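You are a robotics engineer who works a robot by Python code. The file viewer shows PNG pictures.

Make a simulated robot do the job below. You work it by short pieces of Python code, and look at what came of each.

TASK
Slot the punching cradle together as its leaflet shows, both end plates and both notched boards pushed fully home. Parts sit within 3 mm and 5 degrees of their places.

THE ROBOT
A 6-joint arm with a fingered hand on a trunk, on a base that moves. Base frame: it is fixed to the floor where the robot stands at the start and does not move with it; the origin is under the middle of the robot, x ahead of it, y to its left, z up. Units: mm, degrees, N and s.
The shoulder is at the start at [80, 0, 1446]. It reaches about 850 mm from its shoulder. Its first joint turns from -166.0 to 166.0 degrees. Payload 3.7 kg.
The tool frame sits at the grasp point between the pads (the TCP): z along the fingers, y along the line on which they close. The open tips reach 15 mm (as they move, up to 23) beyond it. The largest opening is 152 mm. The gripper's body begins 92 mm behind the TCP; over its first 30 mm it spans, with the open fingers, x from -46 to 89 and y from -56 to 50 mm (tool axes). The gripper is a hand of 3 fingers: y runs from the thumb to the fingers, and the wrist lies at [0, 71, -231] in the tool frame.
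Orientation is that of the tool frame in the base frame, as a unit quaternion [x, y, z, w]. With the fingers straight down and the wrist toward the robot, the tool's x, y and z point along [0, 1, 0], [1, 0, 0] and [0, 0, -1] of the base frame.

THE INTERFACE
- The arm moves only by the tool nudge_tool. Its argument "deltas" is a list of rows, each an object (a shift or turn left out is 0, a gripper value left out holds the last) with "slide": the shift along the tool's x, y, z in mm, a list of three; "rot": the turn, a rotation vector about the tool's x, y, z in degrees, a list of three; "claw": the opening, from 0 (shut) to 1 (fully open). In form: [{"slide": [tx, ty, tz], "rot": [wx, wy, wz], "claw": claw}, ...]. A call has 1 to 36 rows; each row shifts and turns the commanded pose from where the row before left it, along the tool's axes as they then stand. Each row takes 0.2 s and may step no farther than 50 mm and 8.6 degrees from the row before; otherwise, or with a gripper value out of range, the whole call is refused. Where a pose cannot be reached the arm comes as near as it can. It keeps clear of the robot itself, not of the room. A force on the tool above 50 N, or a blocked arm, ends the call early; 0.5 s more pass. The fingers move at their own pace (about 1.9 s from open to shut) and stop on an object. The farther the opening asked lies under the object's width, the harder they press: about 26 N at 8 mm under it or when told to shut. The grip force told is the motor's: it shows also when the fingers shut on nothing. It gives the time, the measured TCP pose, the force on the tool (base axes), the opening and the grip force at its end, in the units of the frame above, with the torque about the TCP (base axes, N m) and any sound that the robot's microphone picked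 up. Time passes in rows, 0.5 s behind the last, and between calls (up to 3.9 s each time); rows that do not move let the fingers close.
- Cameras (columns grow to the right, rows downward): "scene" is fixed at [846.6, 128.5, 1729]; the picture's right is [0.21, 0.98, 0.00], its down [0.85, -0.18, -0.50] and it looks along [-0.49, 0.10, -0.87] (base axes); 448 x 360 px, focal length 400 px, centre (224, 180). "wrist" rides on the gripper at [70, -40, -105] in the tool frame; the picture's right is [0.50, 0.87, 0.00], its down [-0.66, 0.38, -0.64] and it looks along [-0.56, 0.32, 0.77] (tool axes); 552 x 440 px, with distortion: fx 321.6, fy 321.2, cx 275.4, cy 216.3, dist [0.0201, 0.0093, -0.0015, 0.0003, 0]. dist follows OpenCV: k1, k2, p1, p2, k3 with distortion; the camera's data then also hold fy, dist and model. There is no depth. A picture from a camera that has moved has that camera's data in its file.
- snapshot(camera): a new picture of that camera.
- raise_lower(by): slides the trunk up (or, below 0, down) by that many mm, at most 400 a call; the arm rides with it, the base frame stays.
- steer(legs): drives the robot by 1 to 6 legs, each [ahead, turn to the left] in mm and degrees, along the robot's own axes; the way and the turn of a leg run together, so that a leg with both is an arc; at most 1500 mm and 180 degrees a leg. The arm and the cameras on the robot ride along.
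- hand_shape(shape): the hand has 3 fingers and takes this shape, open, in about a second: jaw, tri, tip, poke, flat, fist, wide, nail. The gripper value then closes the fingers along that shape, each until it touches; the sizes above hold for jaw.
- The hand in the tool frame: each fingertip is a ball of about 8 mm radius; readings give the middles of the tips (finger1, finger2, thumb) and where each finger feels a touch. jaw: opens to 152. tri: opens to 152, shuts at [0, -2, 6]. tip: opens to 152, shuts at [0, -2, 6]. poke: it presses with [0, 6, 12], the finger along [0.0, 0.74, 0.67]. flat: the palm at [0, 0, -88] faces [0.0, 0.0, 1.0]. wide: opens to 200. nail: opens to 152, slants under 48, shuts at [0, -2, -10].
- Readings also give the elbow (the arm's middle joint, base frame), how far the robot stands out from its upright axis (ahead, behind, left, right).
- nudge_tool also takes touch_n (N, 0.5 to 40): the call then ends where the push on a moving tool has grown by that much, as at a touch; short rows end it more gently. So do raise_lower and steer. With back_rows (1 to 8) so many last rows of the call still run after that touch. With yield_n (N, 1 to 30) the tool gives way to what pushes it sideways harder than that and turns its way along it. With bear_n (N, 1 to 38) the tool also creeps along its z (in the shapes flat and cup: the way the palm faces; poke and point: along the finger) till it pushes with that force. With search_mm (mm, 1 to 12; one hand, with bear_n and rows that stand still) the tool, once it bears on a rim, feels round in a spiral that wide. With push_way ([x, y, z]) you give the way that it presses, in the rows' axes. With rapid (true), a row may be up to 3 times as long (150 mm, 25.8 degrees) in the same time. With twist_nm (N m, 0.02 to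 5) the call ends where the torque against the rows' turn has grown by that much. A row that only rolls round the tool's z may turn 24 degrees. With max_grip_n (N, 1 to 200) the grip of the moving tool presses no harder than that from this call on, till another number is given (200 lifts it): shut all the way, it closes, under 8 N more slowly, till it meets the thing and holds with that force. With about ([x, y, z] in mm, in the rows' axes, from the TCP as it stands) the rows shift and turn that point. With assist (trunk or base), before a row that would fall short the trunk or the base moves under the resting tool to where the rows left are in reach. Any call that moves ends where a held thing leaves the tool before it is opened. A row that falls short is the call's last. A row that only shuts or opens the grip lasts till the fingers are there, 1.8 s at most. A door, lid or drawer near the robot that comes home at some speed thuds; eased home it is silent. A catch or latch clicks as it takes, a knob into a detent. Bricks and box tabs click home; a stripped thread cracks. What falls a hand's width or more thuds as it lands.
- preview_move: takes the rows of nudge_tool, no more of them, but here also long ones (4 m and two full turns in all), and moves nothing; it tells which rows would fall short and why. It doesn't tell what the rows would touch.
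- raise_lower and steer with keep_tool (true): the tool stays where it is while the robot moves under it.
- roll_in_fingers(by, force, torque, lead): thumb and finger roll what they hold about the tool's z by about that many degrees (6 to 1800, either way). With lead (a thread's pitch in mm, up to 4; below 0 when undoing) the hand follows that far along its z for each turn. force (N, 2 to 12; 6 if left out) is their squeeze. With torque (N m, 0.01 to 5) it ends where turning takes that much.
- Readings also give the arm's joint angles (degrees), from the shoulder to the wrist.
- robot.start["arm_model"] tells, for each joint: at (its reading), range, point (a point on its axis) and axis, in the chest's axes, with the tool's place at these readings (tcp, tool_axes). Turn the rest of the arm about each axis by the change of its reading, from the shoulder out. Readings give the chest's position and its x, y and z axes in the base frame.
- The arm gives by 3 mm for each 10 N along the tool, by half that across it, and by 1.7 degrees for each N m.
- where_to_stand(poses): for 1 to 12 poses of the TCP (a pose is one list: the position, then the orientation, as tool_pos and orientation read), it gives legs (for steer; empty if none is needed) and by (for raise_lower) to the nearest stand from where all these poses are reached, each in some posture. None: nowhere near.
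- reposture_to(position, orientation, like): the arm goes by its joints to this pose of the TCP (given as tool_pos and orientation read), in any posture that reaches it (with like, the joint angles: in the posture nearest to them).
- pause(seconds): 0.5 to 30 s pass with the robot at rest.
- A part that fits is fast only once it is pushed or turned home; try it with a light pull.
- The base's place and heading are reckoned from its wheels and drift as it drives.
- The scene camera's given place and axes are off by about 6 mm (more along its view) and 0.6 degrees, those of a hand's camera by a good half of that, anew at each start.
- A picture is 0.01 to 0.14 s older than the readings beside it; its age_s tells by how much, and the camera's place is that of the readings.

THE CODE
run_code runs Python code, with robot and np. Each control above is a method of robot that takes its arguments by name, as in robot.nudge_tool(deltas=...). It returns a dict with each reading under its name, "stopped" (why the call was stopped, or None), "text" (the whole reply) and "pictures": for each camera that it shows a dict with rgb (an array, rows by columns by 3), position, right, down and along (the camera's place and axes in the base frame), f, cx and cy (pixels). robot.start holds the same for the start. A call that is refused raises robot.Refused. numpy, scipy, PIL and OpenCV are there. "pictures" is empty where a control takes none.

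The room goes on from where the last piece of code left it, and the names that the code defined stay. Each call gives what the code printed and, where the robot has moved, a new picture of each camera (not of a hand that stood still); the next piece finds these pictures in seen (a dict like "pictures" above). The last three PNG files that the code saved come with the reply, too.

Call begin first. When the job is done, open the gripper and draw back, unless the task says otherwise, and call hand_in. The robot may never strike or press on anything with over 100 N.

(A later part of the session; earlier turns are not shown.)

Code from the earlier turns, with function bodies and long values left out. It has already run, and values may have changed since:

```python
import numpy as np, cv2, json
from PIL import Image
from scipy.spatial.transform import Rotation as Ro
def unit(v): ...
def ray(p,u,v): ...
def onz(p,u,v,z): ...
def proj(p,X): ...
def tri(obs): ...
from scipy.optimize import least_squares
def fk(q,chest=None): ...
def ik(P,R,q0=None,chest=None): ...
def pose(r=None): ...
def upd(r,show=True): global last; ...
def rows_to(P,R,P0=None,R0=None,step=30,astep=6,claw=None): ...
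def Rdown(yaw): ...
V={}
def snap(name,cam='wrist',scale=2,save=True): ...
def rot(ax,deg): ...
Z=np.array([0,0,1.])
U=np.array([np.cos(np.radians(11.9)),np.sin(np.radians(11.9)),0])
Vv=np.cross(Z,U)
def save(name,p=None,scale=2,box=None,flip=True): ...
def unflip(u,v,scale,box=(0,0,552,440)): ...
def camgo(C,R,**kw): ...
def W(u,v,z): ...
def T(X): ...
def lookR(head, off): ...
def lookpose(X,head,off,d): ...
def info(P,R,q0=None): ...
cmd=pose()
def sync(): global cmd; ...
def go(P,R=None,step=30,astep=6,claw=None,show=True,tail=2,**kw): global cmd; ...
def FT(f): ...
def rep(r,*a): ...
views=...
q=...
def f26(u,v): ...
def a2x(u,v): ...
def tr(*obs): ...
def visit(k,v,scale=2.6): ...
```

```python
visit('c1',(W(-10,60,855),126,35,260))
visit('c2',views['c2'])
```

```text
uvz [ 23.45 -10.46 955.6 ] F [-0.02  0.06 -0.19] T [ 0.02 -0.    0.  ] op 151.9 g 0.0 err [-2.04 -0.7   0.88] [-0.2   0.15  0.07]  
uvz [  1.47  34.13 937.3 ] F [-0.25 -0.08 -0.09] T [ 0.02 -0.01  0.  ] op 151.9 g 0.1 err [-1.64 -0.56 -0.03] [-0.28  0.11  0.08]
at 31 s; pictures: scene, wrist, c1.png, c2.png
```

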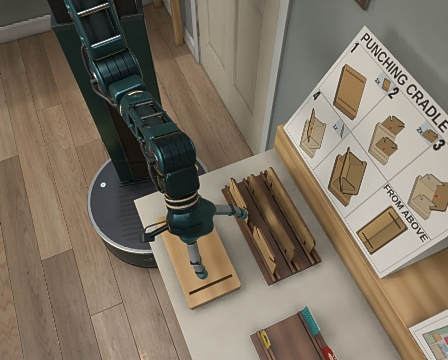

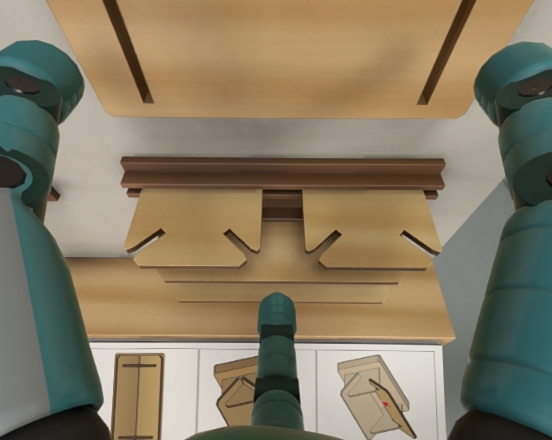

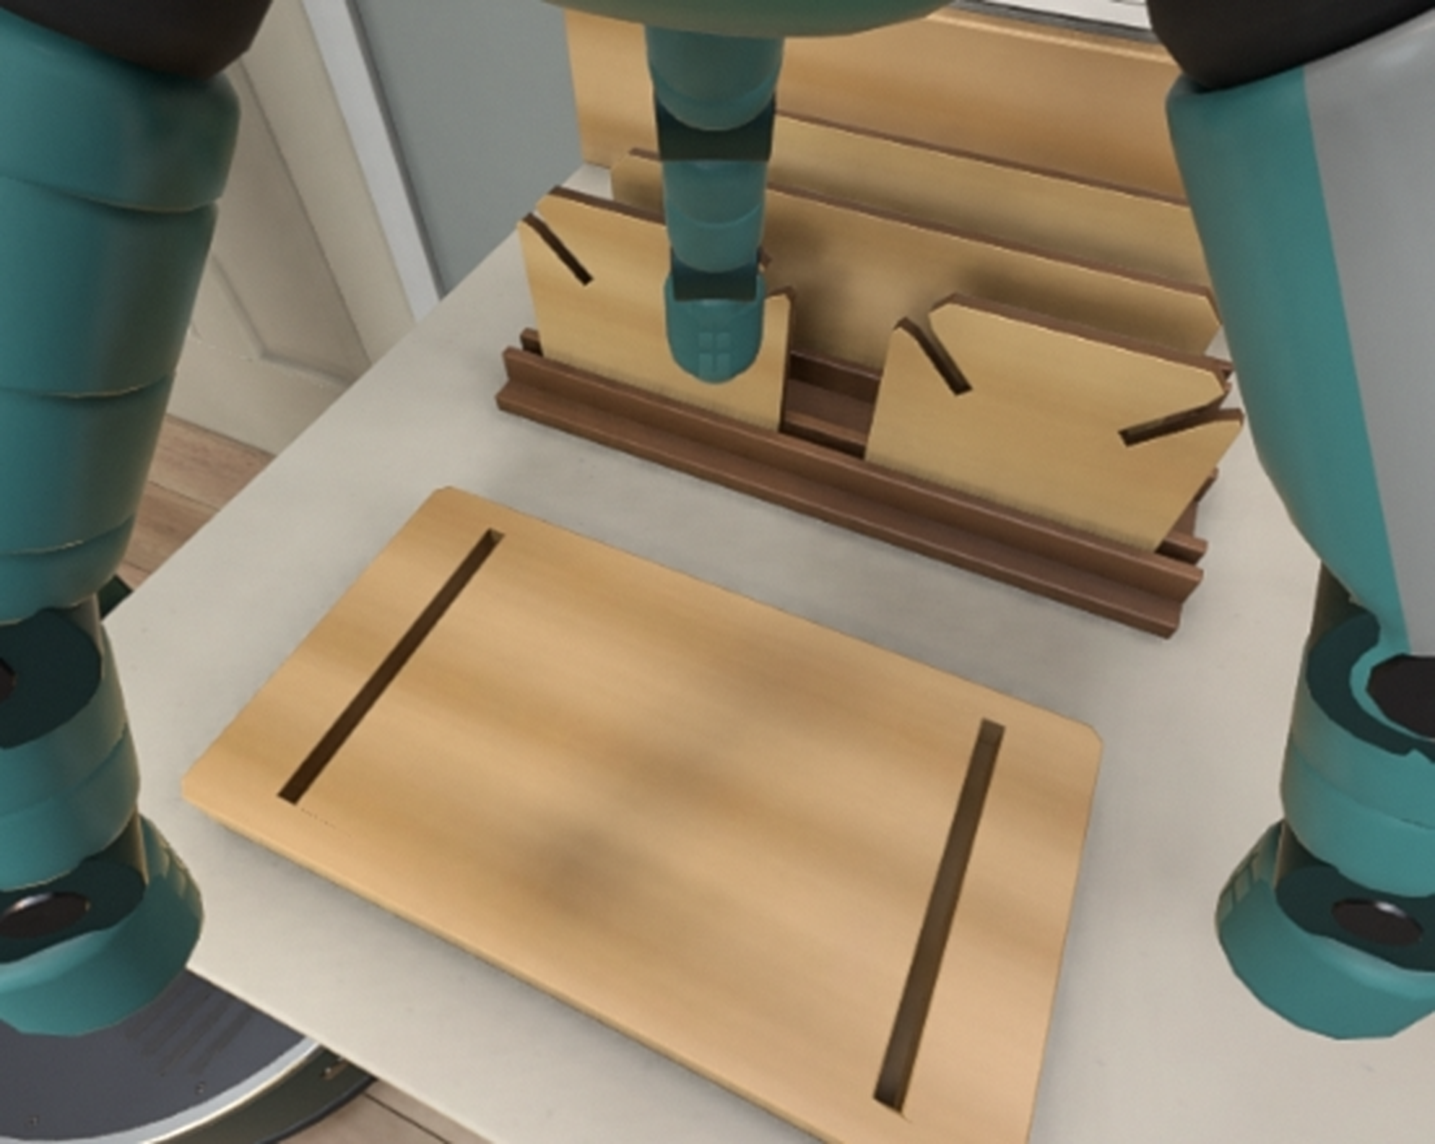

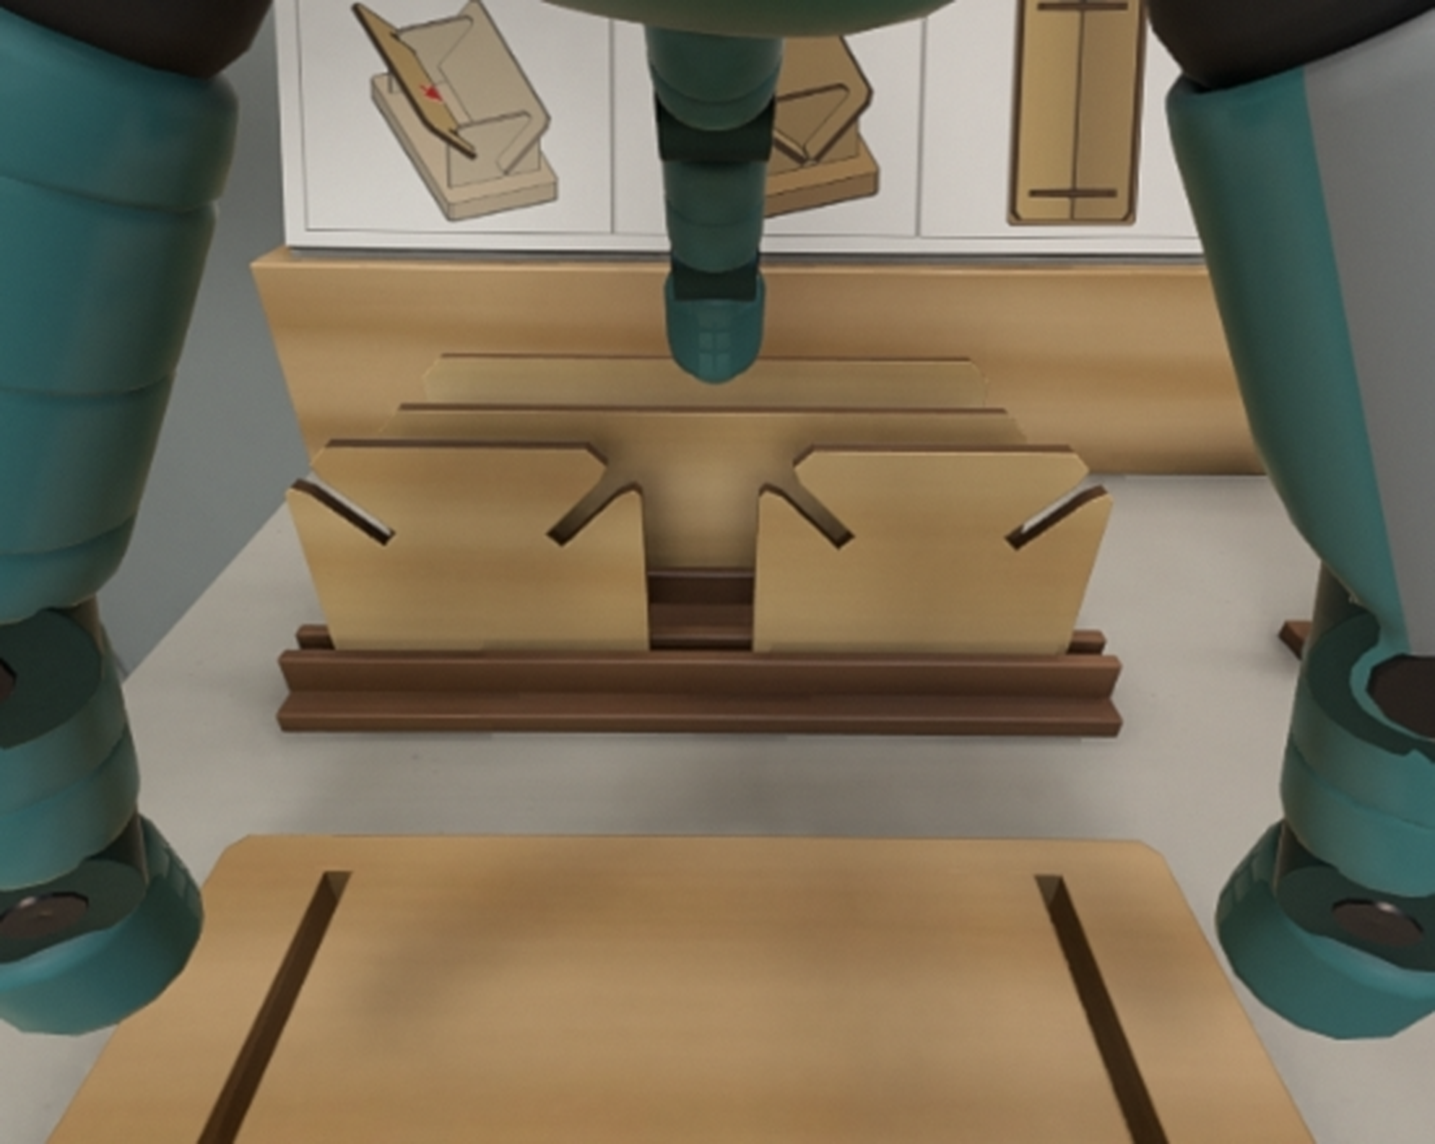

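```python
from scipy.ndimage import map_coordinates, gaussian_filter
def corr(p,m,dv=None):
    Rc=np.stack([p['right'],p['down'],p['along']],1)
    u_,_,v_=np.linalg.svd(Rc);Rc=u_@v_
    pos=p['position']+Rc@m[:3];Rn=Rc@Ro.from_rotvec(np.radians(m[3:6])).as_matrix()
    if dv is not None:
        pos=pos+dv[:3];Rn=Ro.from_rotvec(np.radians(dv[3:6])).as_matrix()@Rn
    q=dict(p);q.update(position=pos,right=Rn[:,0],down=Rn[:,1],along=Rn[:,2]);return q
def handmask(p,static=True):
    im=p['rgb'].astype(int)
    m=((im[...,1]-im[...,0]>8)&(im[...,2]-im[...,0]>4)).astype(np.uint8)
    if static:
        cv2.fillPoly(m,[np.array([(0,38),(60,38),(88,80),(62,150),(48,215),(80,290),(112,440),(0,440)]),np.array([(552,38),(495,38),(470,80),(496,150),(510,215),(480,290),(445,440),(552,440)]),np.array([(254,290),(298,290),(305,425),(370,440),(185,440),(250,425)])],1)
    return cv2.dilate(m,np.ones((7,7),np.uint8))>0
def findedge(p,pc,A,B,rng=3,mask=None,sp=3,trim=2.5,thr=4,sign=0):
    ab=proj(pc,[A,B]);L=np.linalg.norm(ab[1]-ab[0])
    if (np.array([A,B])-pc['position']).dot(pc['along']).min()<20 or L<2*trim+1: return np.zeros((0,2))
    if 'g' not in p: p['g']=[gaussian_filter(p['rgb'][...,c].astype(float),0.6) for c in range(3)]
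    n=max(2,int((L-2*trim)/sp));ts=np.linspace(trim/L,1-trim/L,n)
    X=A+(B-A)*ts[:,None];uv=proj(pc,X);d=proj(pc,X+(B-A)*1e-3)-uv;d/=np.linalg.norm(d,axis=1)[:,None];nn=np.stack([-d[:,1],d[:,0]],1)
    s=np.arange(-rng-1,rng+1.01,.25);out=[]
    H,Wd=p['rgb'].shape[:2]
    for x,nv,dv in zip(uv,nn,d):
        if not(5<x[0]<Wd-6 and 5<x[1]<H-6): continue
        if mask is not None and mask[int(round(x[1])),int(round(x[0]))]: continue
        pr=0
        for o in (-1,0,1):
            c=x+s[:,None]*nv+o*dv
            pr=pr+np.stack([map_coordinates(g,[c[:,1],c[:,0]],order=1) for g in p['g']],1)/3
        gr=(pr[4:]-pr[:-4]);g=np.linalg.norm(gr,axis=1)/1.7;ss=s[2:-2]
        if sign: g=g*(np.sign(gr.sum(1))==sign)
        i=np.argmax(g)
        if i<2 or i>len(g)-3 or g[i]<thr: continue
        lo,hi=max(0,i-4),min(len(g),i+5);w=np.clip(g[lo:hi]-.6*g[i],0,None)
        out.append(x+nv*(w@ss[lo:hi]/w.sum()))
    return np.array(out).reshape(-1,2)
def undist(p,uv):
    K=np.array([[p['f'],0,p['cx']],[0,p['fy'],p['cy']],[0,0,1]])
    return np.c_[cv2.undistortPoints(uv.reshape(-1,1,2).astype(float),K,np.array(p['dist'])).reshape(-1,2),np.ones(len(uv))]
def lineres(pc,A,B,xn):
    Rc=np.stack([pc['right'],pc['down'],pc['along']],0)
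    l=np.cross(Rc@(A-pc['position']),Rc@(B-pc['position']));return xn@l/np.hypot(l[0],l[1])*pc['f']
def fit(model,x0,free,names,rngs=(5,3,2),prior=None,static=True,verbose=True,pv=None,thr=4):
    # model(x,viewname)-> list of (A,B,tag[,sign]); x dict ; 'm0..m5' mount
    x=dict(x0);free=list(free)
    if pv:
        for n in names:
            for i in range(6): x.setdefault(f'{n}_{i}',0.);free.append(f'{n}_{i}')
    def cam(x,n): return corr(V[n],np.array([x[f'm{i}'] for i in range(6)]),np.array([x[f'{n}_{i}'] for i in range(6)]) if pv else None)
    masks={n:handmask(V[n],static) for n in names}
    xp=dict(x)
    for rng in rngs:
        obs={}
        for n in names:
            pc=cam(x,n)
            for j,e in enumerate(model(x,n)):
                uv=findedge(V[n],pc,e[0],e[1],rng,masks[n],sign=e[3] if len(e)>3 else 0,thr=thr)
                if len(uv): obs[n,j]=(undist(V[n],uv),uv,e[2])
        def res(v,split=False):
            y=dict(x);y.update(zip(free,v));o={}
            for n in names:
                pc=cam(y,n)
                for j,e in enumerate(model(y,n)):
                    if (n,j) in obs: o[n,j]=lineres(pc,e[0],e[1],obs[n,j][0])
            if split: return o
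            r=[a*min(1,np.sqrt(12/len(a))) for a in o.values()]
            if prior: r.append(np.array([(y[k]-xp[k])/s*.3 for k,s in prior.items() if k in free]))
            if pv: r.append(np.array([y[f'{n}_{i}']/pv[i//3]*.3 for n in names for i in range(6)]))
            return np.concatenate(r)
        s=least_squares(res,[x[k] for k in free],loss='soft_l1',f_scale=.3,max_nfev=25)
        x.update(zip(free,s.x))
    o=res(s.x,True)
    if verbose:
        sd=np.sqrt(np.diag(np.linalg.pinv(s.jac.T@s.jac)))*.3
        print({k:f'{x[k]:.2f}±{d:.2f}' for k,d in zip(free,sd) if '_' not in k})
        print('mad',{n:round(float(np.median(np.abs(np.concatenate([a for (m,j),a in o.items() if m==n])))),2) for n in names if any(m==n for m,j in o)})
    fit.obs=obs;fit.res=o;fit.cam=cam
    return x
def overlay(name,edges,pc,scale=3,box=None,flip=True,fn=None,pts=None):
    im=cv2.resize(V[name]['rgb'],None,fx=scale,fy=scale,interpolation=cv2.INTER_CUBIC)
    for e in edges:
        X=e[0]+(e[1]-e[0])*np.linspace(0,1,12)[:,None]
        if ((X-pc['position'])@pc['along']).min()<15: continue
        uv=(proj(pc,X)+.5)*scale-.5
        cv2.polylines(im,[np.round(uv*16).astype(np.int32)],False,(0,0,255) if len(e)<3 or not str(e[2]).startswith('!') else (255,0,0),1,cv2.LINE_AA,4)
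    if box: im=im[box[1]*scale:box[3]*scale,box[0]*scale:box[2]*scale]
    if flip: im=im[::-1,::-1]
    Image.fromarray(np.ascontiguousarray(im)).save((fn or name+'o')+'.png')
def baseframe(x):
    return W(x['bu'],x['bv'],x['bz']),rot(Z,x['ba'])@np.stack([U,Vv,Z],1)
def m_base(x,n=None):
    c,R=baseframe(x);f=lambda a,b,z=0:c+R@np.array([a,b,z]);E=[]
    for s in (-1,1):
        a,b=s*x['S']/2-x['sw']/2,s*x['S']/2+x['sw']/2;l=x['sl']/2
        E+=[(f(a,-l),f(a,l),'slot'),(f(b,l),f(b,-l),'slot'),(f(a,l),f(b,l),'slotend'),(f(b,-l),f(a,-l),'slotend')]
    L,B=x['L']/2,x['B']/2
    cp=R.T@(V[n]['position']-c) if n else np.zeros(3)
    if cp[0]>-L+5: E.append((f(-L,-B+6),f(-L,B-6),'rim'))
    if cp[0]<L-5: E.append((f(L,-B+6),f(L,B-6),'rim'))
    if cp[1]>-B+5: E.append((f(-L+6,-B),f(L-6,-B),'rim'))
    if cp[1]<B-5: E.append((f(-L+6,B),f(L-6,B),'rim'))
    return E
X=dict(bu=-4.5,bv=4.5,bz=841,ba=-.4,S=172.5,sw=6.7,sl=105,L=236,B=125,**{f'm{i}':0. for i in range(6)})
M=[f'm{i}' for i in range(6)]
# start from hand-picked slot corners
pts={'b2':{0:(429,364),1:(449,365),2:(436,692),3:(414,691),4:(964,373),5:(985,373),6:(991,699),7:(969,698)},
'b1':{0:(433,835),1:(454,836),4:(957,842),5:(977,842)},
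'b3':{0:(352,639),1:(373,628),2:(580,901),3:(560,915),4:(769,362),5:(781,355),6:(1002,529),7:(991,537)},
'c3':{0:(573,684),1:(594,678),2:(711,1021),3:(689,1029),4:(1051,507),5:(1069,501),6:(1241,790),7:(1223,798)},
'c5':{0:(411,963),1:(433,963),4:(967,968),5:(989,969)},
'c4':{0:(326,504),1:(345,507),2:(223,821),3:(203,817),4:(826,620),5:(847,623),6:(779,963),7:(757,959)},
'c1':{0:(490,529),1:(504,533),2:(296,805),3:(277,797),4:(982,718),5:(1005,725),6:(901,1112),7:(874,1100)},
'c2':{0:(324,871),1:(352,871),4:(1034,875),5:(1062,876)}}
def corners(x):
    c,R=baseframe(x);o=[]
    for s in (-1,1):
        a,b=s*x['S']/2-x['sw']/2,s*x['S']/2+x['sw']/2;l=x['sl']/2
        o+=[c+R@np.array(t+[0]) for t in ([a,l],[b,l],[b,-l],[a,-l])]
    return np.array(o)
fr=['bu','bv','bz','ba','S','sw','sl']+M
def res(v):
    y=dict(X);y.update(zip(fr,v));C=corners(y);m=np.array([y[k] for k in M])
    return np.concatenate([(proj(corr(V[n],m),C[list(d)])-[f26(*a) for a in d.values()]).ravel() for n,d in pts.items()]+[m[:3]/10,m[3:]])
s=least_squares(res,[X[k] for k in fr]);X.update(zip(fr,s.x));print({k:round(X[k],2) for k in fr},np.std(s.fun))
NM=['a1','b1','b2','b3','c1','c2','c3','c4','c5']
X=fit(m_base,X,fr+['L','B'],NM,rngs=(4,2,2),prior={**{k:3 for k in M[:3]},**{k:.4 for k in M[3:]}})
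overlay('b3',m_base(X,'b3'),fit.cam(X,'b3'))
```

```text
{'bu': np.float64(-2.67), 'bv': np.float64(6.82), 'bz': np.float64(840.73), 'ba': np.float64(0.09), 'S': np.float64(171.52), 'sw': np.float64(6.44), 'sl': np.float64(103.58), 'm0': np.float64(-0.47), 'm1': np.float64(1.72), 'm2': np.float64(2.51), 'm3': np.float64(-0.0), 'm4': np.float64(-0.01), 'm5': np.float64(-0.49)} 0.694944297064923
{'bu': '-3.51±0.08', 'bv': '6.42±0.08', 'bz': '841.31±0.16', 'ba': '-0.07±0.02', 'S': '171.65±0.09', 'sw': '6.61±0.04', 'sl': '103.76±0.12', 'm0': '1.82±0.14', 'm1': '1.16±0.18', 'm2': '1.71±0.12', 'm3': '-0.09±0.03', 'm4': '-0.32±0.02', 'm5': '-0.50±0.02', 'L': '232.21±0.13', 'B': '124.61±0.09'}
mad {'a1': 0.25, 'b1': 0.81, 'b2': 0.5, 'b3': 0.75, 'c1': 0.57, 'c2': 0.72, 'c3': 0.26, 'c4': 0.51, 'c5': 0.47}
at 31 s; pictures: b3o.png
```

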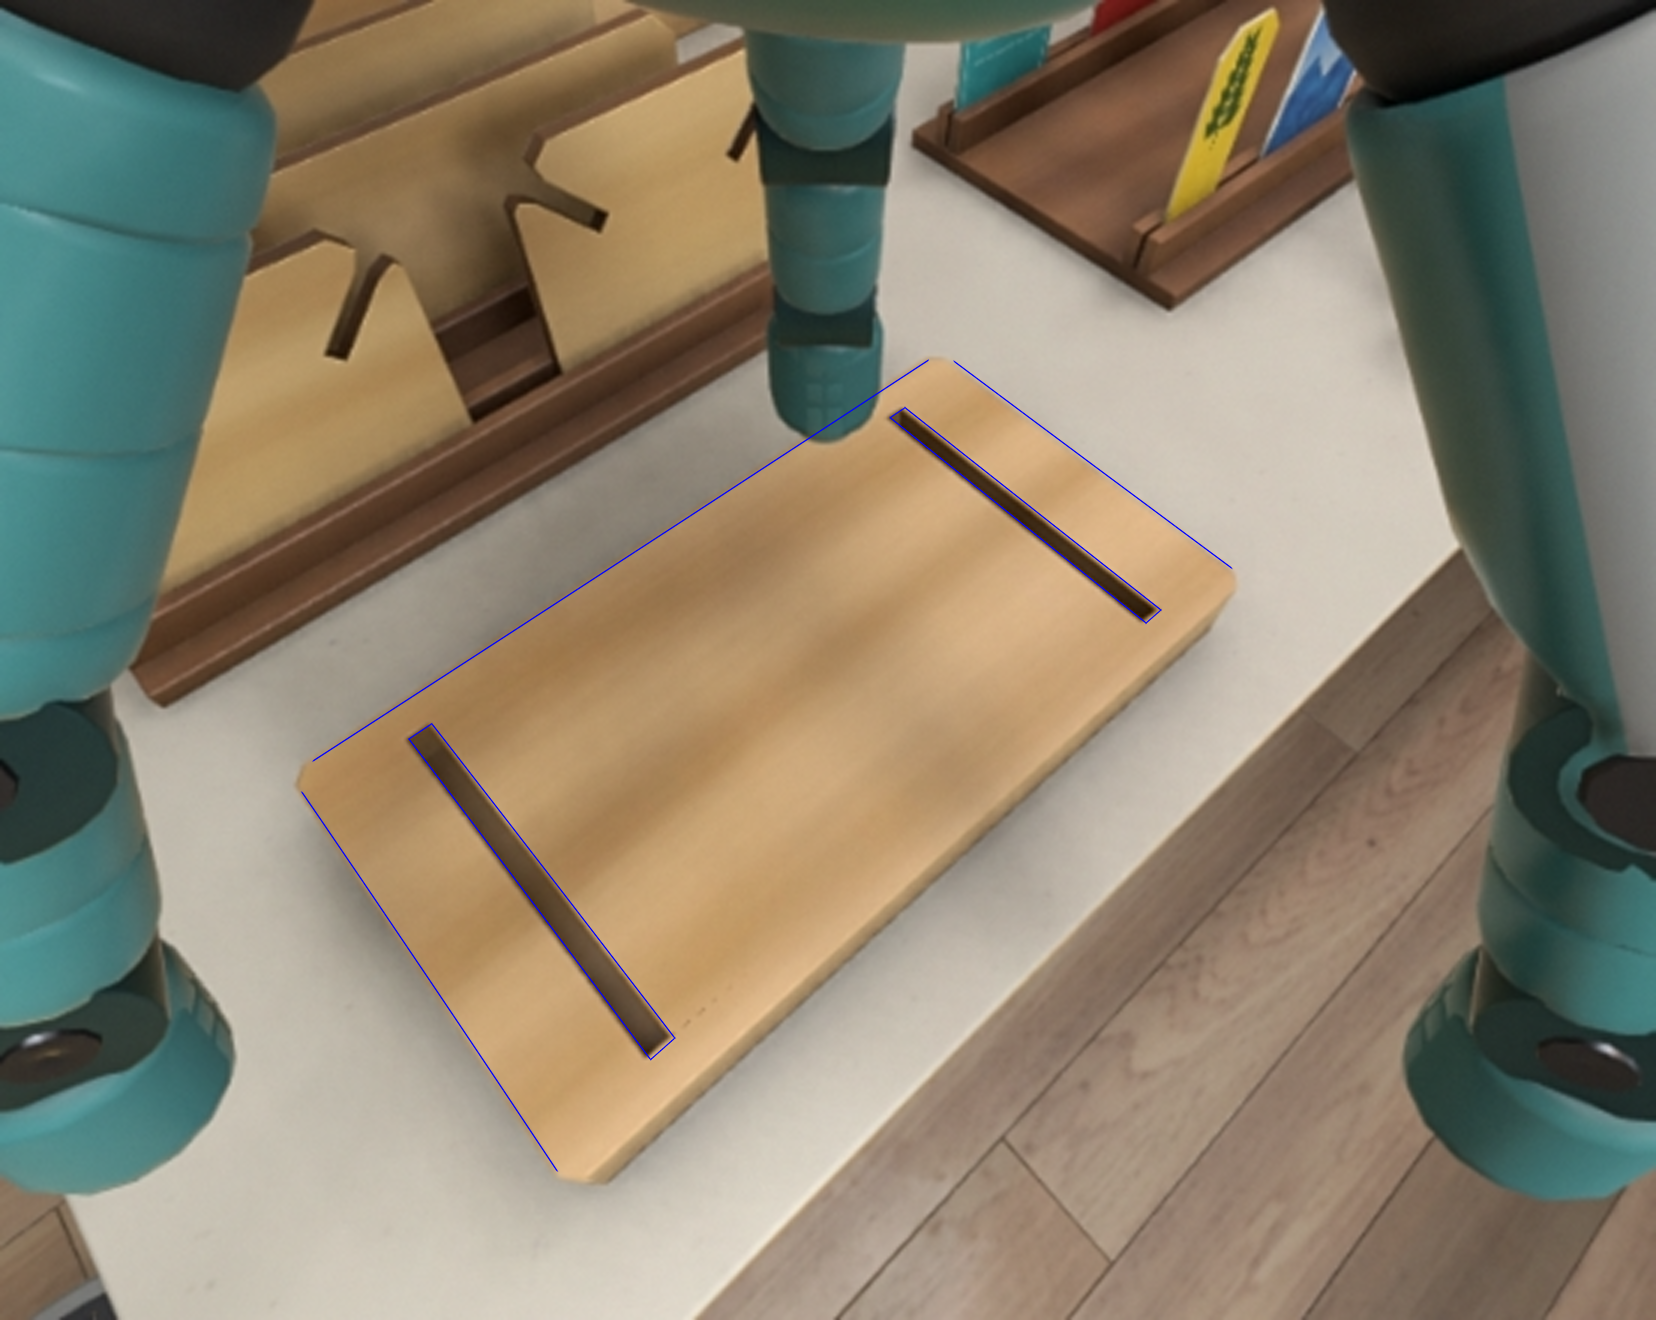

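```python
PM={**{k:3 for k in M[:3]},**{k:.4 for k in M[3:]}}
for k in M: X[k]=0.
X=fit(m_base,X,fr+['L','B'],NM,rngs=(4,2,2),prior=PM,pv=(.5,.1))
for n in NM: print(n,np.array([X[f'{n}_{i}'] for i in range(6)]))
def ortho(name,pc,c,a,b,ra,rb,res=8,fn=None,grid=10):
    aa=np.arange(ra[0],ra[1],1/res);bb=np.arange(rb[1],rb[0],-1/res)
    P=c+aa[None,:,None]*a+bb[:,None,None]*b
    uv=proj(pc,P.reshape(-1,3)).reshape(len(bb),len(aa),2).astype(np.float32)
    im=cv2.remap(V[name]['rgb'],uv[...,0],uv[...,1],cv2.INTER_CUBIC)
    if grid:
        o=im.copy()
        for g in range(int(np.ceil(ra[0]/grid))*grid,int(ra[1]),grid):
            i=int(round((g-ra[0])*res));cv2.line(o,(i,0),(i,len(bb)),(0,0,255),1);cv2.putText(im,str(g),(i+2,12),0,.4,(255,255,255),1)
        for g in range(int(np.ceil(rb[0]/grid))*grid,int(rb[1]),grid):
            i=int(round((rb[1]-g)*res));cv2.line(o,(0,i),(len(aa),i),(0,0,255),1);cv2.putText(im,str(g),(2,i-2),0,.4,(255,255,255),1)
        im=(im*.7+o*.3).astype(np.uint8)
    if fn: Image.fromarray(im).save(fn+'.png')
    return im
def trc(*obs):
    Y,e=tri([(fit.cam(X,n),*f26(*uv)) for n,uv in obs]);return T(Y),np.array(e)
print(trc(('c2',(1016,550)),('c1',(1126,447)),('c3',(1001,226)),('b1',(987,557)),('c4',(942,335))))
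print(trc(('c2',(387,546)),('c1',(586,285)),('c3',(447,404)),('b1',(432,549)),('c4',(351,206))))
print(trc(('c2',(1070,452)),('c1',(1213,373)),('c3',(1063,137)),('b1',(1048,503)),('c4',(1008,270))))
print(trc(('c2',(326,447)),('c1',(549,196)),('c3',(374,347)),('b1',(368,492)),('c4',(267,119))))
print('rack front bottom',trc(('c2',(281,731)),('c1',(498,408)),('c3',(401,569)),('b1',(361,668))))
print('rack front rail top',trc(('c2',(279,659)),('c1',(504,354)),('c3',(372,519)),('b1',(352,619))))
ortho('c2',fit.cam(X,'c2'),W(0,143,0),U,Z,(-125,120),(815,925),res=6,fn='o1')
```

```text
{'bu': '-2.85±0.77', 'bv': '7.02±0.75', 'bz': '841.75±1.33', 'ba': '-0.18±0.16', 'S': '170.12±0.75', 'sw': '6.57±0.04', 'sl': '103.01±0.46', 'm0': '0.11±0.82', 'm1': '1.59±0.90', 'm2': '3.37±1.40', 'm3': '-0.06±0.06', 'm4': '-0.17±0.09', 'm5': '-0.29±0.14', 'L': '230.18±1.01', 'B': '123.66±0.55'}
mad {'a1': 0.12, 'b1': 0.09, 'b2': 0.12, 'b3': 0.15, 'c1': 0.15, 'c2': 0.13, 'c3': 0.13, 'c4': 0.11, 'c5': 0.13}
a1 [ 0.32 -0.8  -0.16 -0.03 -0.02 -0.03]
b1 [ 0.66 -0.14  0.51 -0.09 -0.15  0.07]
b2 [-0.86  0.1  -1.31  0.06  0.05  0.  ]
b3 [ 0.35  0.02  0.08  0.09 -0.01  0.  ]
c1 [-0.22  0.31 -0.53  0.06 -0.16  0.09]
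c2 [-0.22  0.75 -1.33  0.1   0.07 -0.01]
c3 [ 0.14  0.22  0.57  0.01  0.06 -0.04]
c4 [-0.97 -0.36  0.58 -0.01 -0.01 -0.05]
c5 [ 0.21 -0.15  0.31 -0.1  -0.01 -0.02]
(array([ 91.95, 144.14, 879.75]), array([0.26, 0.29, 0.03, 0.52, 0.65]))
(array([-96.75, 145.05, 879.55]), array([0.39, 0.48, 0.18, 0.12, 0.29]))
(array([101.07, 144.63, 911.72]), array([0.8 , 0.8 , 0.86, 0.92, 1.5 ]))
(array([-106.61,  145.1 ,  911.46]), array([0.42, 0.82, 0.92, 0.51, 0.32]))
rack front bottom (array([-136.98,  127.24,  820.32]), array([0.25, 0.22, 0.66, 0.82]))
rack front rail top (array([-136.39,  138.28,  840.57]), array([0.45, 0.35, 0.14, 0.01]))
at 31 s; pictures: o1.png
```

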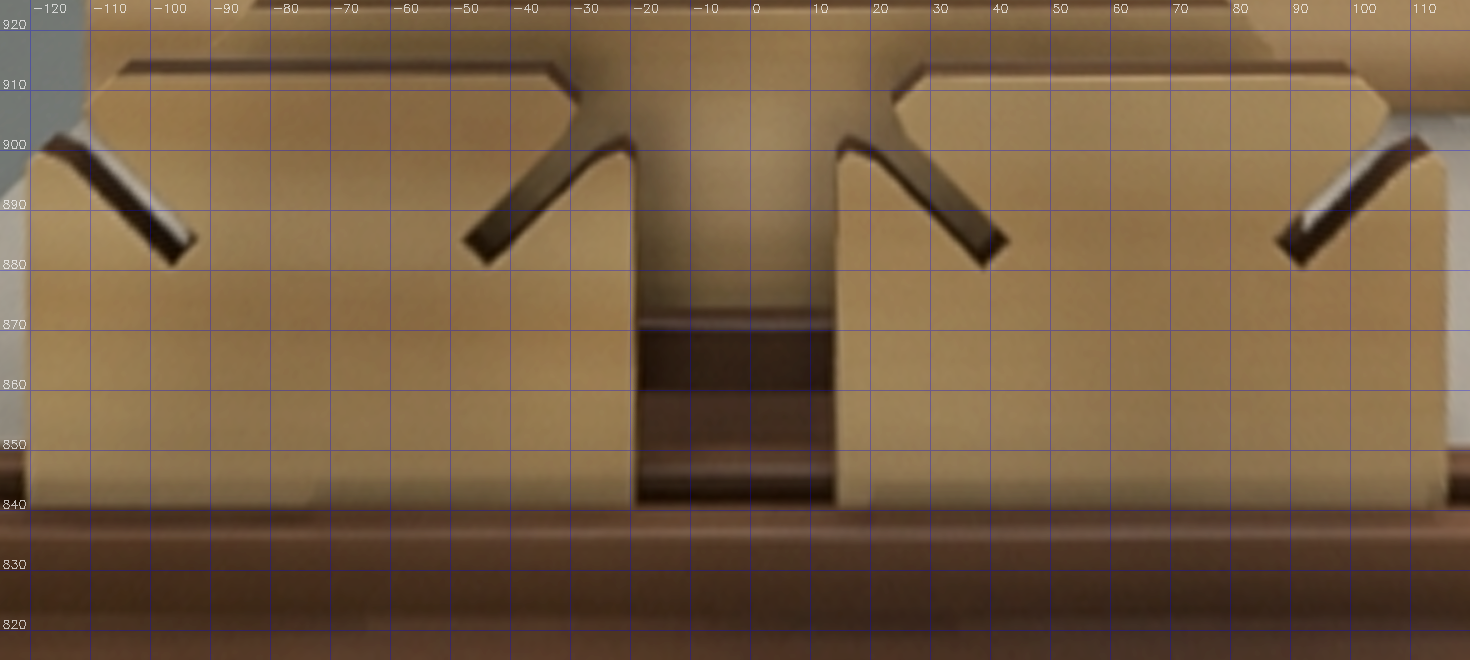

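```python
TF=np.stack([U,Vv,Z],1)
s2=np.sqrt(.5)
def plate_edges(x,c,R,cp,hmin=-66,full=False):
    # local: a across, n normal, h up (0 = top edge); cp camera position
    l=R.T@(cp-c);t=x['pt']/2;s_=np.sign(l[1]);n=s_*t
    f=lambda a,h,n=n:c+R@np.array([a,n,h]);E=[]
    w=x['pw']/2;ap=x['pa'];k=x['pk']/2;d0=x['pd'];an=np.radians(x['pang'])
    for s in (-1,1):
        ax=np.array([s*np.sin(an),np.cos(an)]);nr=np.array([-s*np.cos(an),np.sin(an)]);o=np.array([0,-ap])
        g=lambda d,e:f(*(o+ax*d+nr*e))
        E+=[(g(d0,k),g(d0+22,k),'sup'),(g(d0,-k),g(d0+22,-k),'slo'),(g(d0,-k),g(d0,k),'sbot')]
        E+=[(f(s*w,-17),f(s*w,hmin),'side')]
    E.append((f(-34,0),f(34,0),'top'))
    if l[2]>0: E.append((f(-34,0,-n),f(34,0,-n),'topback'))
    if full: E.append((f(-w+4,-x['ph']),f(w-4,-x['ph']),'bottom'))
    return E
def objframe(x,k): return W(x[k+'u'],x[k+'v'],x[k+'z']),TF@Ro.from_rotvec(np.radians([x[k+'rx'],x[k+'ry'],x[k+'rz']])).as_matrix()
def board_edges(x,c,R,cp,hmin=-25,full=False):
    l=R.T@(cp-c);t=x['dt']/2;n=np.sign(l[1])*t
    f=lambda a,h,n=n:c+R@np.array([a,n,h]);w=x['dl']/2
    E=[(f(-w+7,0),f(w-7,0),'top')]
    if l[2]>0: E.append((f(-w+7,0,-n),f(w-7,0,-n),'topback'))
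    for s in (-1,1): E.append((f(s*w,-7),f(s*w,hmin),'side'))
    return E
def m_all(x,n):
    E=m_base(x,n);cp=V[n]['position']
    for k in ('p1','p2'): E+=plate_edges(x,*objframe(x,k),cp)
    if n in('c5','b1','c3','c4'):
        for k in ('d1','d2'): E+=board_edges(x,*objframe(x,k),cp)
    return E
X.update(pt=6,pw=102,pa=54.3,pk=6,pd=34.4,pang=45,ph=86,dt=5.5,dl=216)
for k,(u,v,z) in dict(p1=(-70.3,148,911.6),p2=(65.3,147.4,911.6),d1=(-2.5,196,903),d2=(-2.5,247,903)).items():
    X.update({k+'u':u,k+'v':v,k+'z':z,k+'rx':0,k+'ry':0,k+'rz':0})
print(trc(('c5',(1062,478)),('b1',(1004,402)),('c3',(968,56)),('c4',(1014,146))))
print(trc(('c5',(334,476)),('b1',(417,393)),('c3',(352,234)),('c4',(351,15))))
print(trc(('c5',(1058,317)),('b1',(981,301))))
print(trc(('c5',(349,309)),('b1',(445,294)),('c3',(316,114))))
overlay('c5',m_all(X,'c5'),fit.cam(X,'c5'))
```

```text
(array([ 98.72, 195.87, 900.16]), array([3.35, 1.  , 0.97, 1.6 ]))
(array([-104.24,  194.94,  901.33]), array([1.8 , 0.55, 0.94, 0.12]))
(array([ 97.72, 242.9 , 903.1 ]), array([0.05, 0.04]))
(array([-103.85,  244.87,  901.55]), array([0.22, 0.29, 0.38]))
at 31 s; pictures: c5o.png
```

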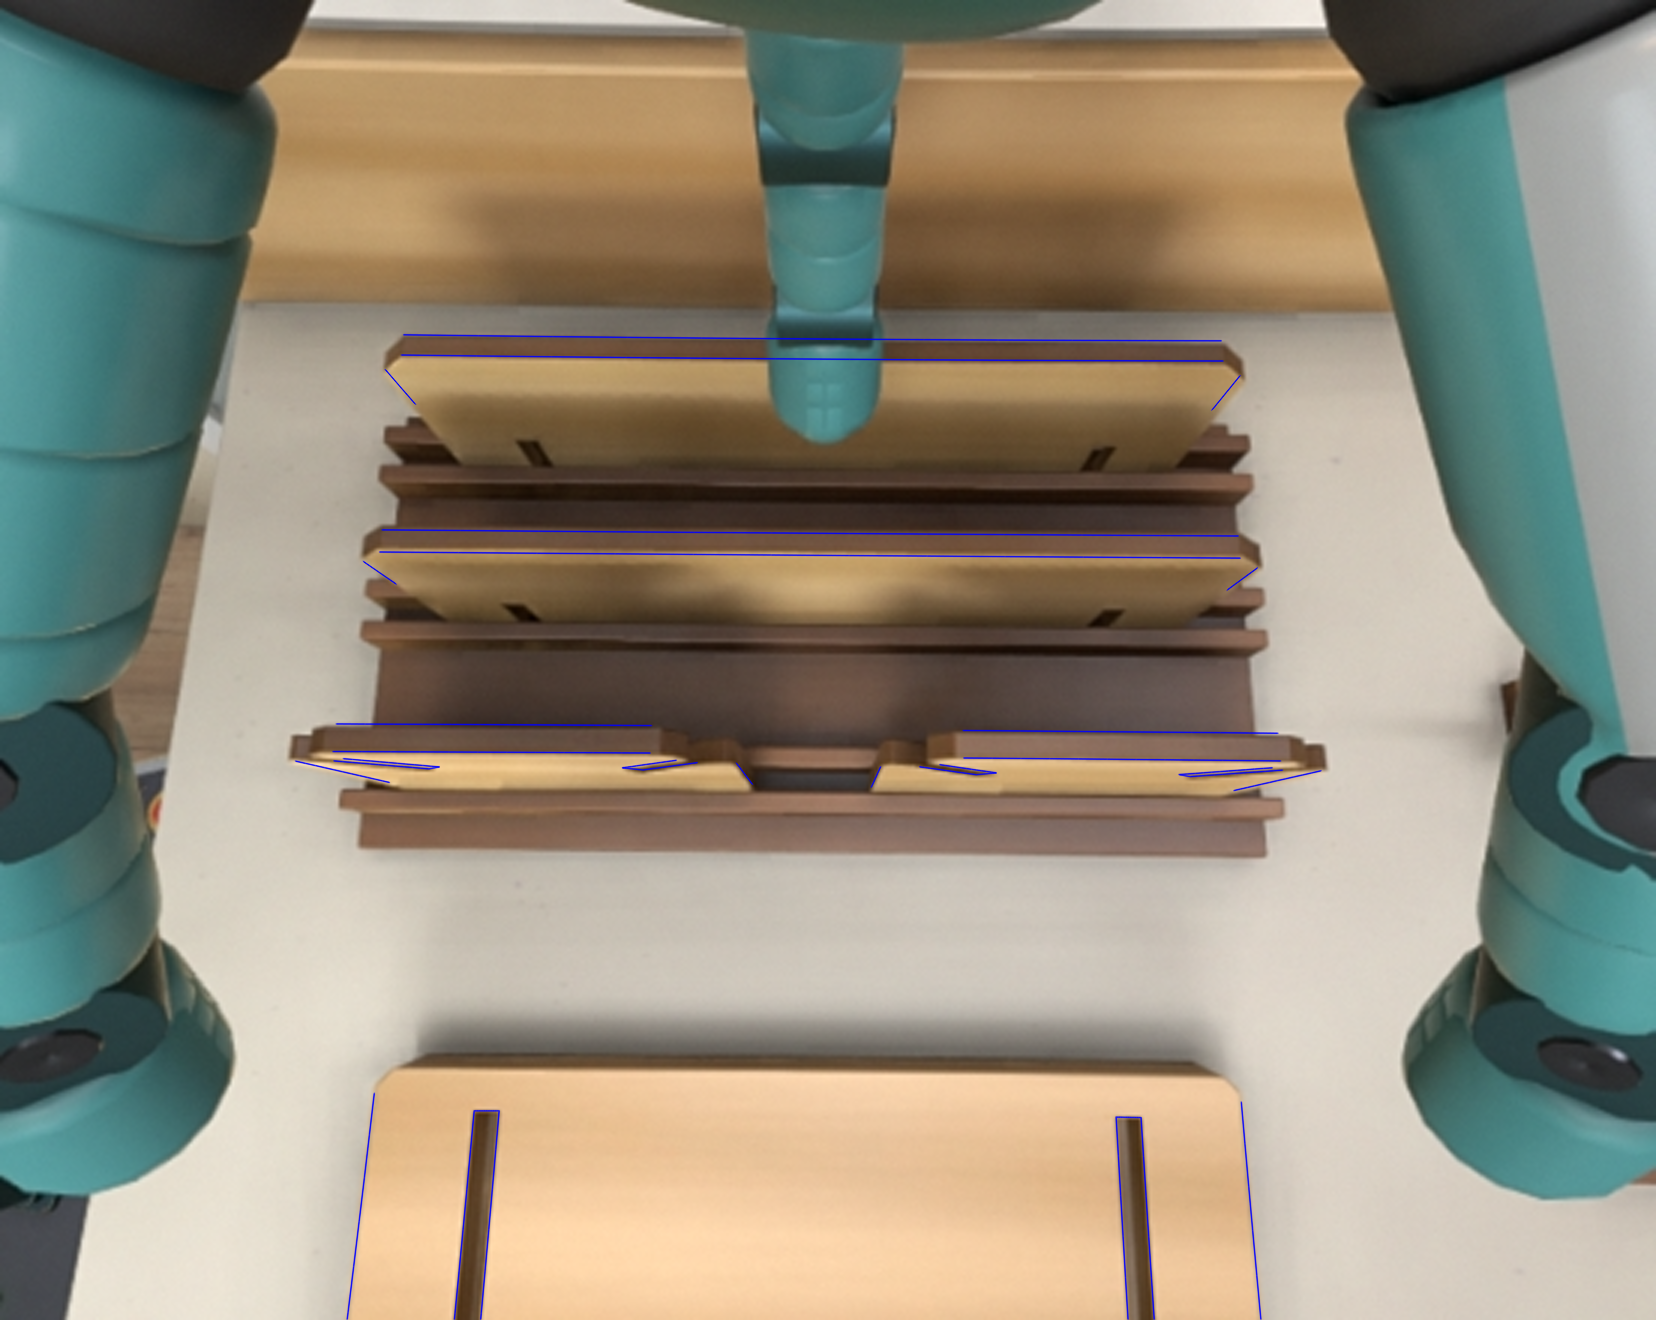

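```python
def m_all(x,n):
    E=m_base(x,n);cp=V[n]['position']
    for k in ('p1','p2'):
        e=plate_edges(x,*objframe(x,k),cp)
        if n=='c5': e=[a for a in e if a[2][:3]=='top']
        if n in('c2','a1'): e=[a for a in e if a[2]!='topback']
        E+=e
    if n in('c5','b1','c3','c4'):
        for k in ('d1','d2'): E+=board_edges(x,*objframe(x,k),cp)
    return E
import time
t0=time.time()
fr2=fr+['L','B','pt','pw','pa','pk','pd','pang','dt','dl']+[k+a for k in ('p1','p2') for a in ('u','v','z','rx','rz')]+[k+a for k in ('d1','d2') for a in ('u','v','z','rz')]
X=fit(m_all,X,fr2,NM,rngs=(2,1.5),prior=PM,pv=(.7,.1))
print(time.time()-t0)
for n in NM: print(n,np.array([X[f'{n}_{i}'] for i in range(6)]))
overlay('c2',m_all(X,'c2'),fit.cam(X,'c2'),scale=4,box=(100,140,460,320))
ortho('c5',fit.cam(X,'c5'),W(0,X['d2v']-X['dt']/2,0),U,Z,(-125,120),(815,925),res=6,fn='o1')
```

```text
{'bu': '-3.11±0.90', 'bv': '6.70±0.81', 'bz': '842.52±1.24', 'ba': '-0.23±0.13', 'S': '169.24±0.70', 'sw': '6.54±0.04', 'sl': '102.51±0.43', 'm0': '0.25±0.91', 'm1': '0.94±0.91', 'm2': '3.94±1.41', 'm3': '-0.14±0.06', 'm4': '-0.17±0.08', 'm5': '-0.24±0.12', 'L': '228.98±0.95', 'B': '123.00±0.51', 'pt': '5.56±0.04', 'pw': '101.75±0.43', 'pa': '54.14±0.35', 'pk': '6.23±0.05', 'pd': '34.31±0.23', 'pang': '45.04±0.22', 'dt': '5.42±0.06', 'dl': '219.38±0.95', 'p1u': '-70.39±0.88', 'p1v': '146.68±0.89', 'p1z': '912.19±1.22', 'p1rx': '-0.22±0.14', 'p1rz': '-0.14±0.14', 'p2u': '65.12±1.02', 'p2v': '146.07±0.90', 'p2z': '912.33±1.22', 'p2rx': '-0.09±0.15', 'p2rz': '-0.26±0.14', 'd1u': '-2.40±0.95', 'd1v': '196.08±1.01', 'd1z': '902.36±1.23', 'd1rz': '-0.15±0.13', 'd2u': '-2.25±0.99', 'd2v': '246.08±1.18', 'd2z': '901.91±1.25', 'd2rz': '-0.18±0.13'}
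mad {'a1': 0.1, 'b1': 0.1, 'b2': 0.11, 'b3': 0.13, 'c1': 0.16, 'c2': 0.12, 'c3': 0.11, 'c4': 0.1, 'c5': 0.12}
55.663222312927246
a1 [ 0.32 -0.51 -0.17 -0.01 -0.   -0.04]
b1 [ 1.16 -0.7   0.56 -0.04 -0.06  0.07]
b2 [-1.18  0.02 -1.32  0.09  0.03  0.  ]
b3 [ 0.45  0.15  0.18  0.1  -0.04  0.01]
c1 [ 0.15  0.56 -0.58  0.01  0.01  0.08]
c2 [-0.51  0.73 -0.58  0.02  0.   -0.04]
c3 [ 0.06  0.04  0.47  0.02 -0.02 -0.05]
c4 [-1.09 -0.19  0.45 -0.09  0.05 -0.03]
c5 [ 0.13 -0.05  0.32 -0.23 -0.04 -0.02]
at 31 s; pictures: c2o.png, o1.png
```

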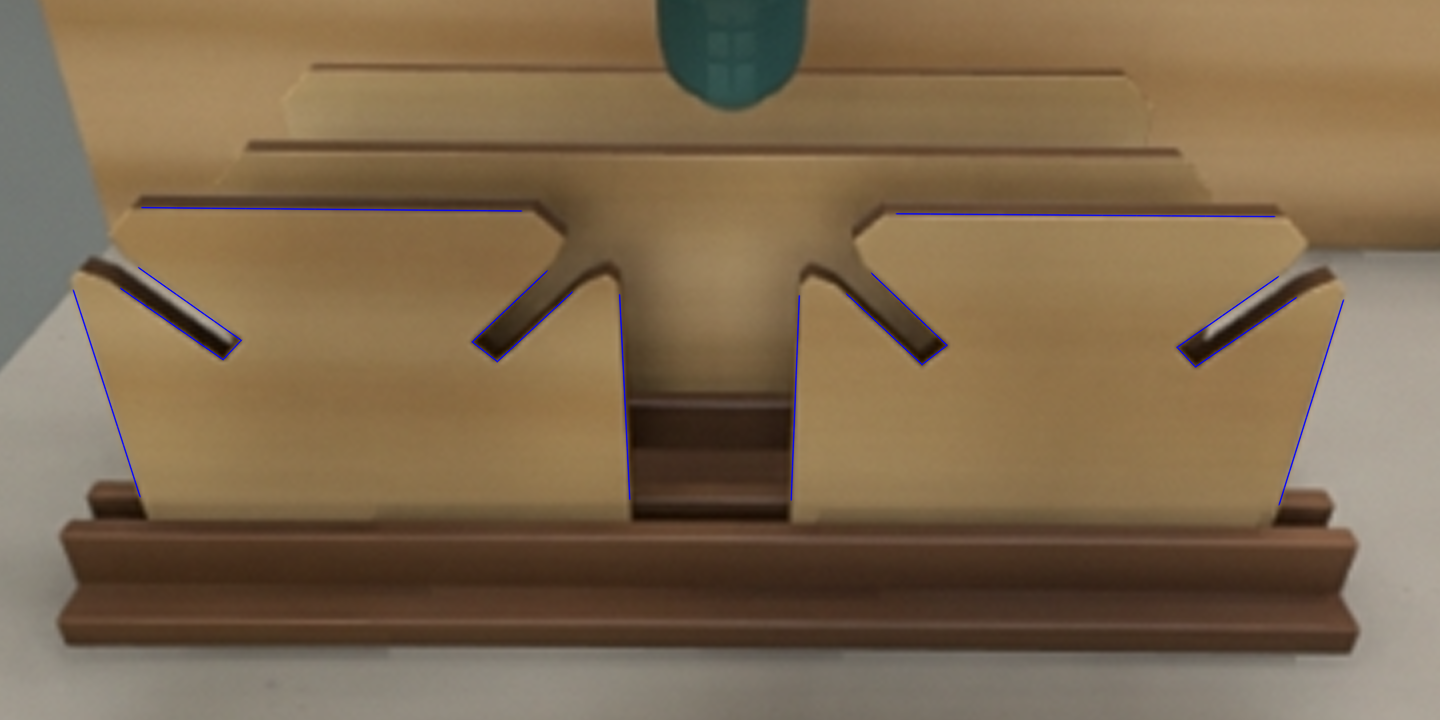

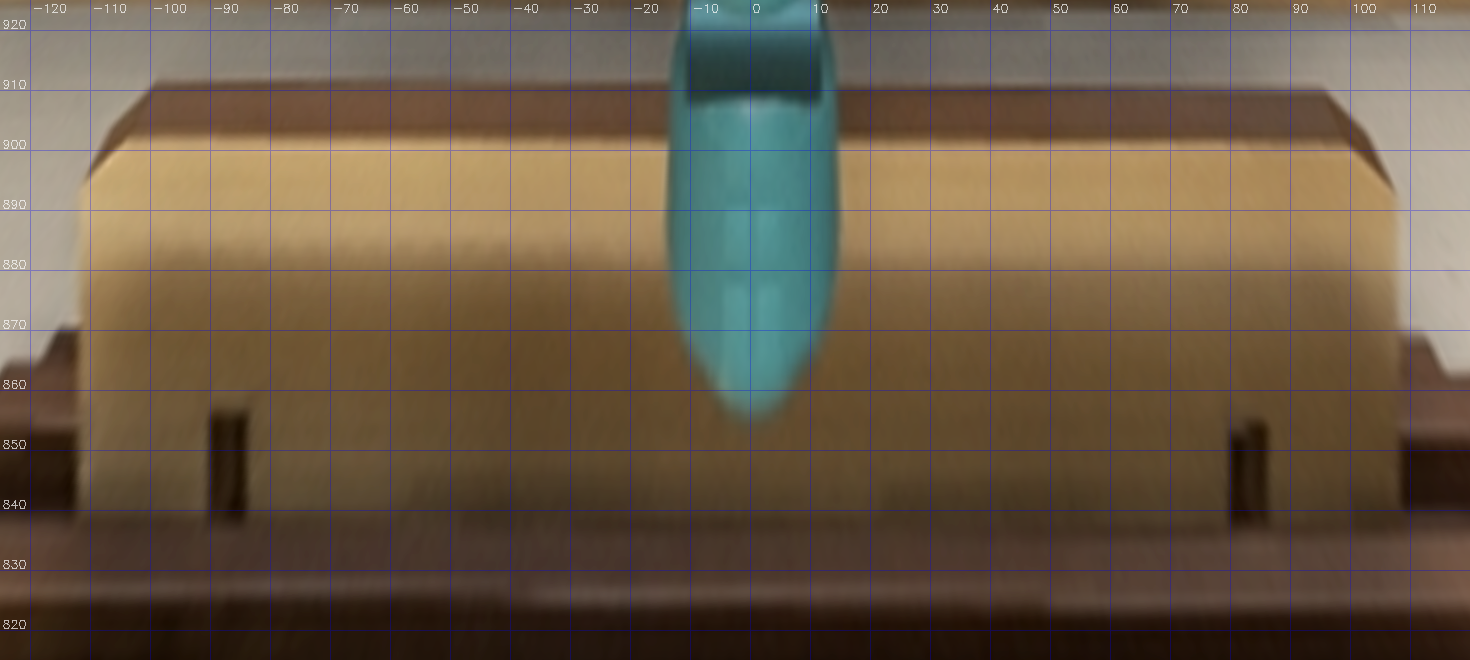

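```python
def ika(P,R,sx=0,sy=0,h=0,dz=0):
    # analytic-ish: try a few seeds, stand given by (sx,sy,heading), trunk change dz
    Rs=rot(Z,h);Pl=Rs.T@(P-np.array([sx,sy,dz]));Rl=Rs.T@R
    yaw=np.degrees(np.arctan2(Rl[1,1],Rl[0,1]));b=np.degrees(np.arctan2(Pl[1],Pl[0]-80));best=None
    for q7 in (np.clip(((-(yaw-b)+180)%360)-180,-165,165),-150,150):
        q,e=ik(Pl,Rl,[-b,25,0,70,0,-80,q7])
        if best is None or e<best[1]-.01: best=(q,e)
        if e<.01: break
    return best
Y0=101.7
def need(y0,yp):
    return {'pk1':(W(-70,147,895),Rdown(y0)),'pk2':(W(65,146,895),Rdown(y0)),'pk2up':(W(65,146,950),Rdown(y0)),
 'pl1':(W(-88,7,892),Rdown(yp)),'pl2':(W(81,7,892),Rdown(yp)),'pl1up':(W(-88,7,950),Rdown(yp)),
 'bd2':(W(-2,246,885),Rdown(y0)),'bd2up':(W(-2,246,985),Rdown(y0)),'bd1up':(W(-2,196,985),Rdown(y0)),
 'in+':(W(-3,52,900),rot(U,-45)@Rdown(y0)),'in+up':(W(-3,102,950),rot(U,-45)@Rdown(y0)),
 'in-':(W(-3,-38,900),rot(U,45)@Rdown(y0)),'in-up':(W(-3,-88,950),rot(U,45)@Rdown(y0))}
for y0,yp in ((Y0,Y0+90),(Y0-180,Y0-270)):
    print('---',y0)
    for k,(P,R) in need(y0,yp).items():
        q,e=ika(P,R);print(k,q.round(),round(e,1))
```

```text
--- 101.7
pk1 [ -46.   31.    0.   57.  -34. -109.  -61.] 0.0
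pk2 [-38.  55.   0.  13. -35. -84. -55.] 46.0
pk2up [-38.  59.   0.  13. -35. -90. -58.] 25.8
pl1 [ -21.    1.    0.  101.   -7.  -62. -170.] 0.0
pl2 [ -18.   32.    0.   54.   -5.  -46. -172.] 0.0
pl1up [ -21.    2.    0.  112.   -6.  -74. -171.] 0.0
bd2 [-50.  54.   0.  13. -30. -89. -45.] 47.2
bd2up [ -50.   62.    0.   13.  -31. -100.  -50.] 12.2
bd1up [ -46.   51.    0.   36.  -34. -109.  -61.] 0.0
in+ [ -46.   46.    0.   13.  -65. -108.  -49.] 70.6
in+up [ -50.   51.    0.   13.  -64. -114.  -52.] 66.5
in- [   2.   32.    0.   52.    5.  -85. -104.] 0.0
in-up [   8.   34.    0.   60.    5.  -96. -109.] 0.0
--- -78.3
pk1 [-29.  18.   0.  78.  38. -84. 107.] 0.0
pk2 [-25.  53.   0.  14.  44. -63.  83.] 13.1
pk2up [-24.  48.   0.  35.  40. -77.  96.] 0.0
pl1 [ -21.    1.    0.  101.   -7.  -62. -170.] 0.0
pl2 [ -18.   32.    0.   54.   -5.  -46. -172.] 0.0
pl1up [ -21.    2.    0.  112.   -6.  -74. -171.] 0.0
bd2 [-37.  44.   0.  29.  42. -61.  98.] 0.0
bd2up [-37.  38.   0.  63.  36. -83. 117.] 0.0
bd1up [-32.  34.   0.  70.  37. -89. 115.] 0.0
in+ [-36.  42.   0.  33.  -5. -77. 116.] 0.0
in+up [-41.  45.   0.  39.  -4. -86. 120.] 0.0
in- [  13.   43.    0.   14.   71. -103.   51.] 42.2
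in-up [  18.   48.    0.   14.   69. -110.   55.] 32.0
at 31 s; pictures: none, as the robot has not moved
```

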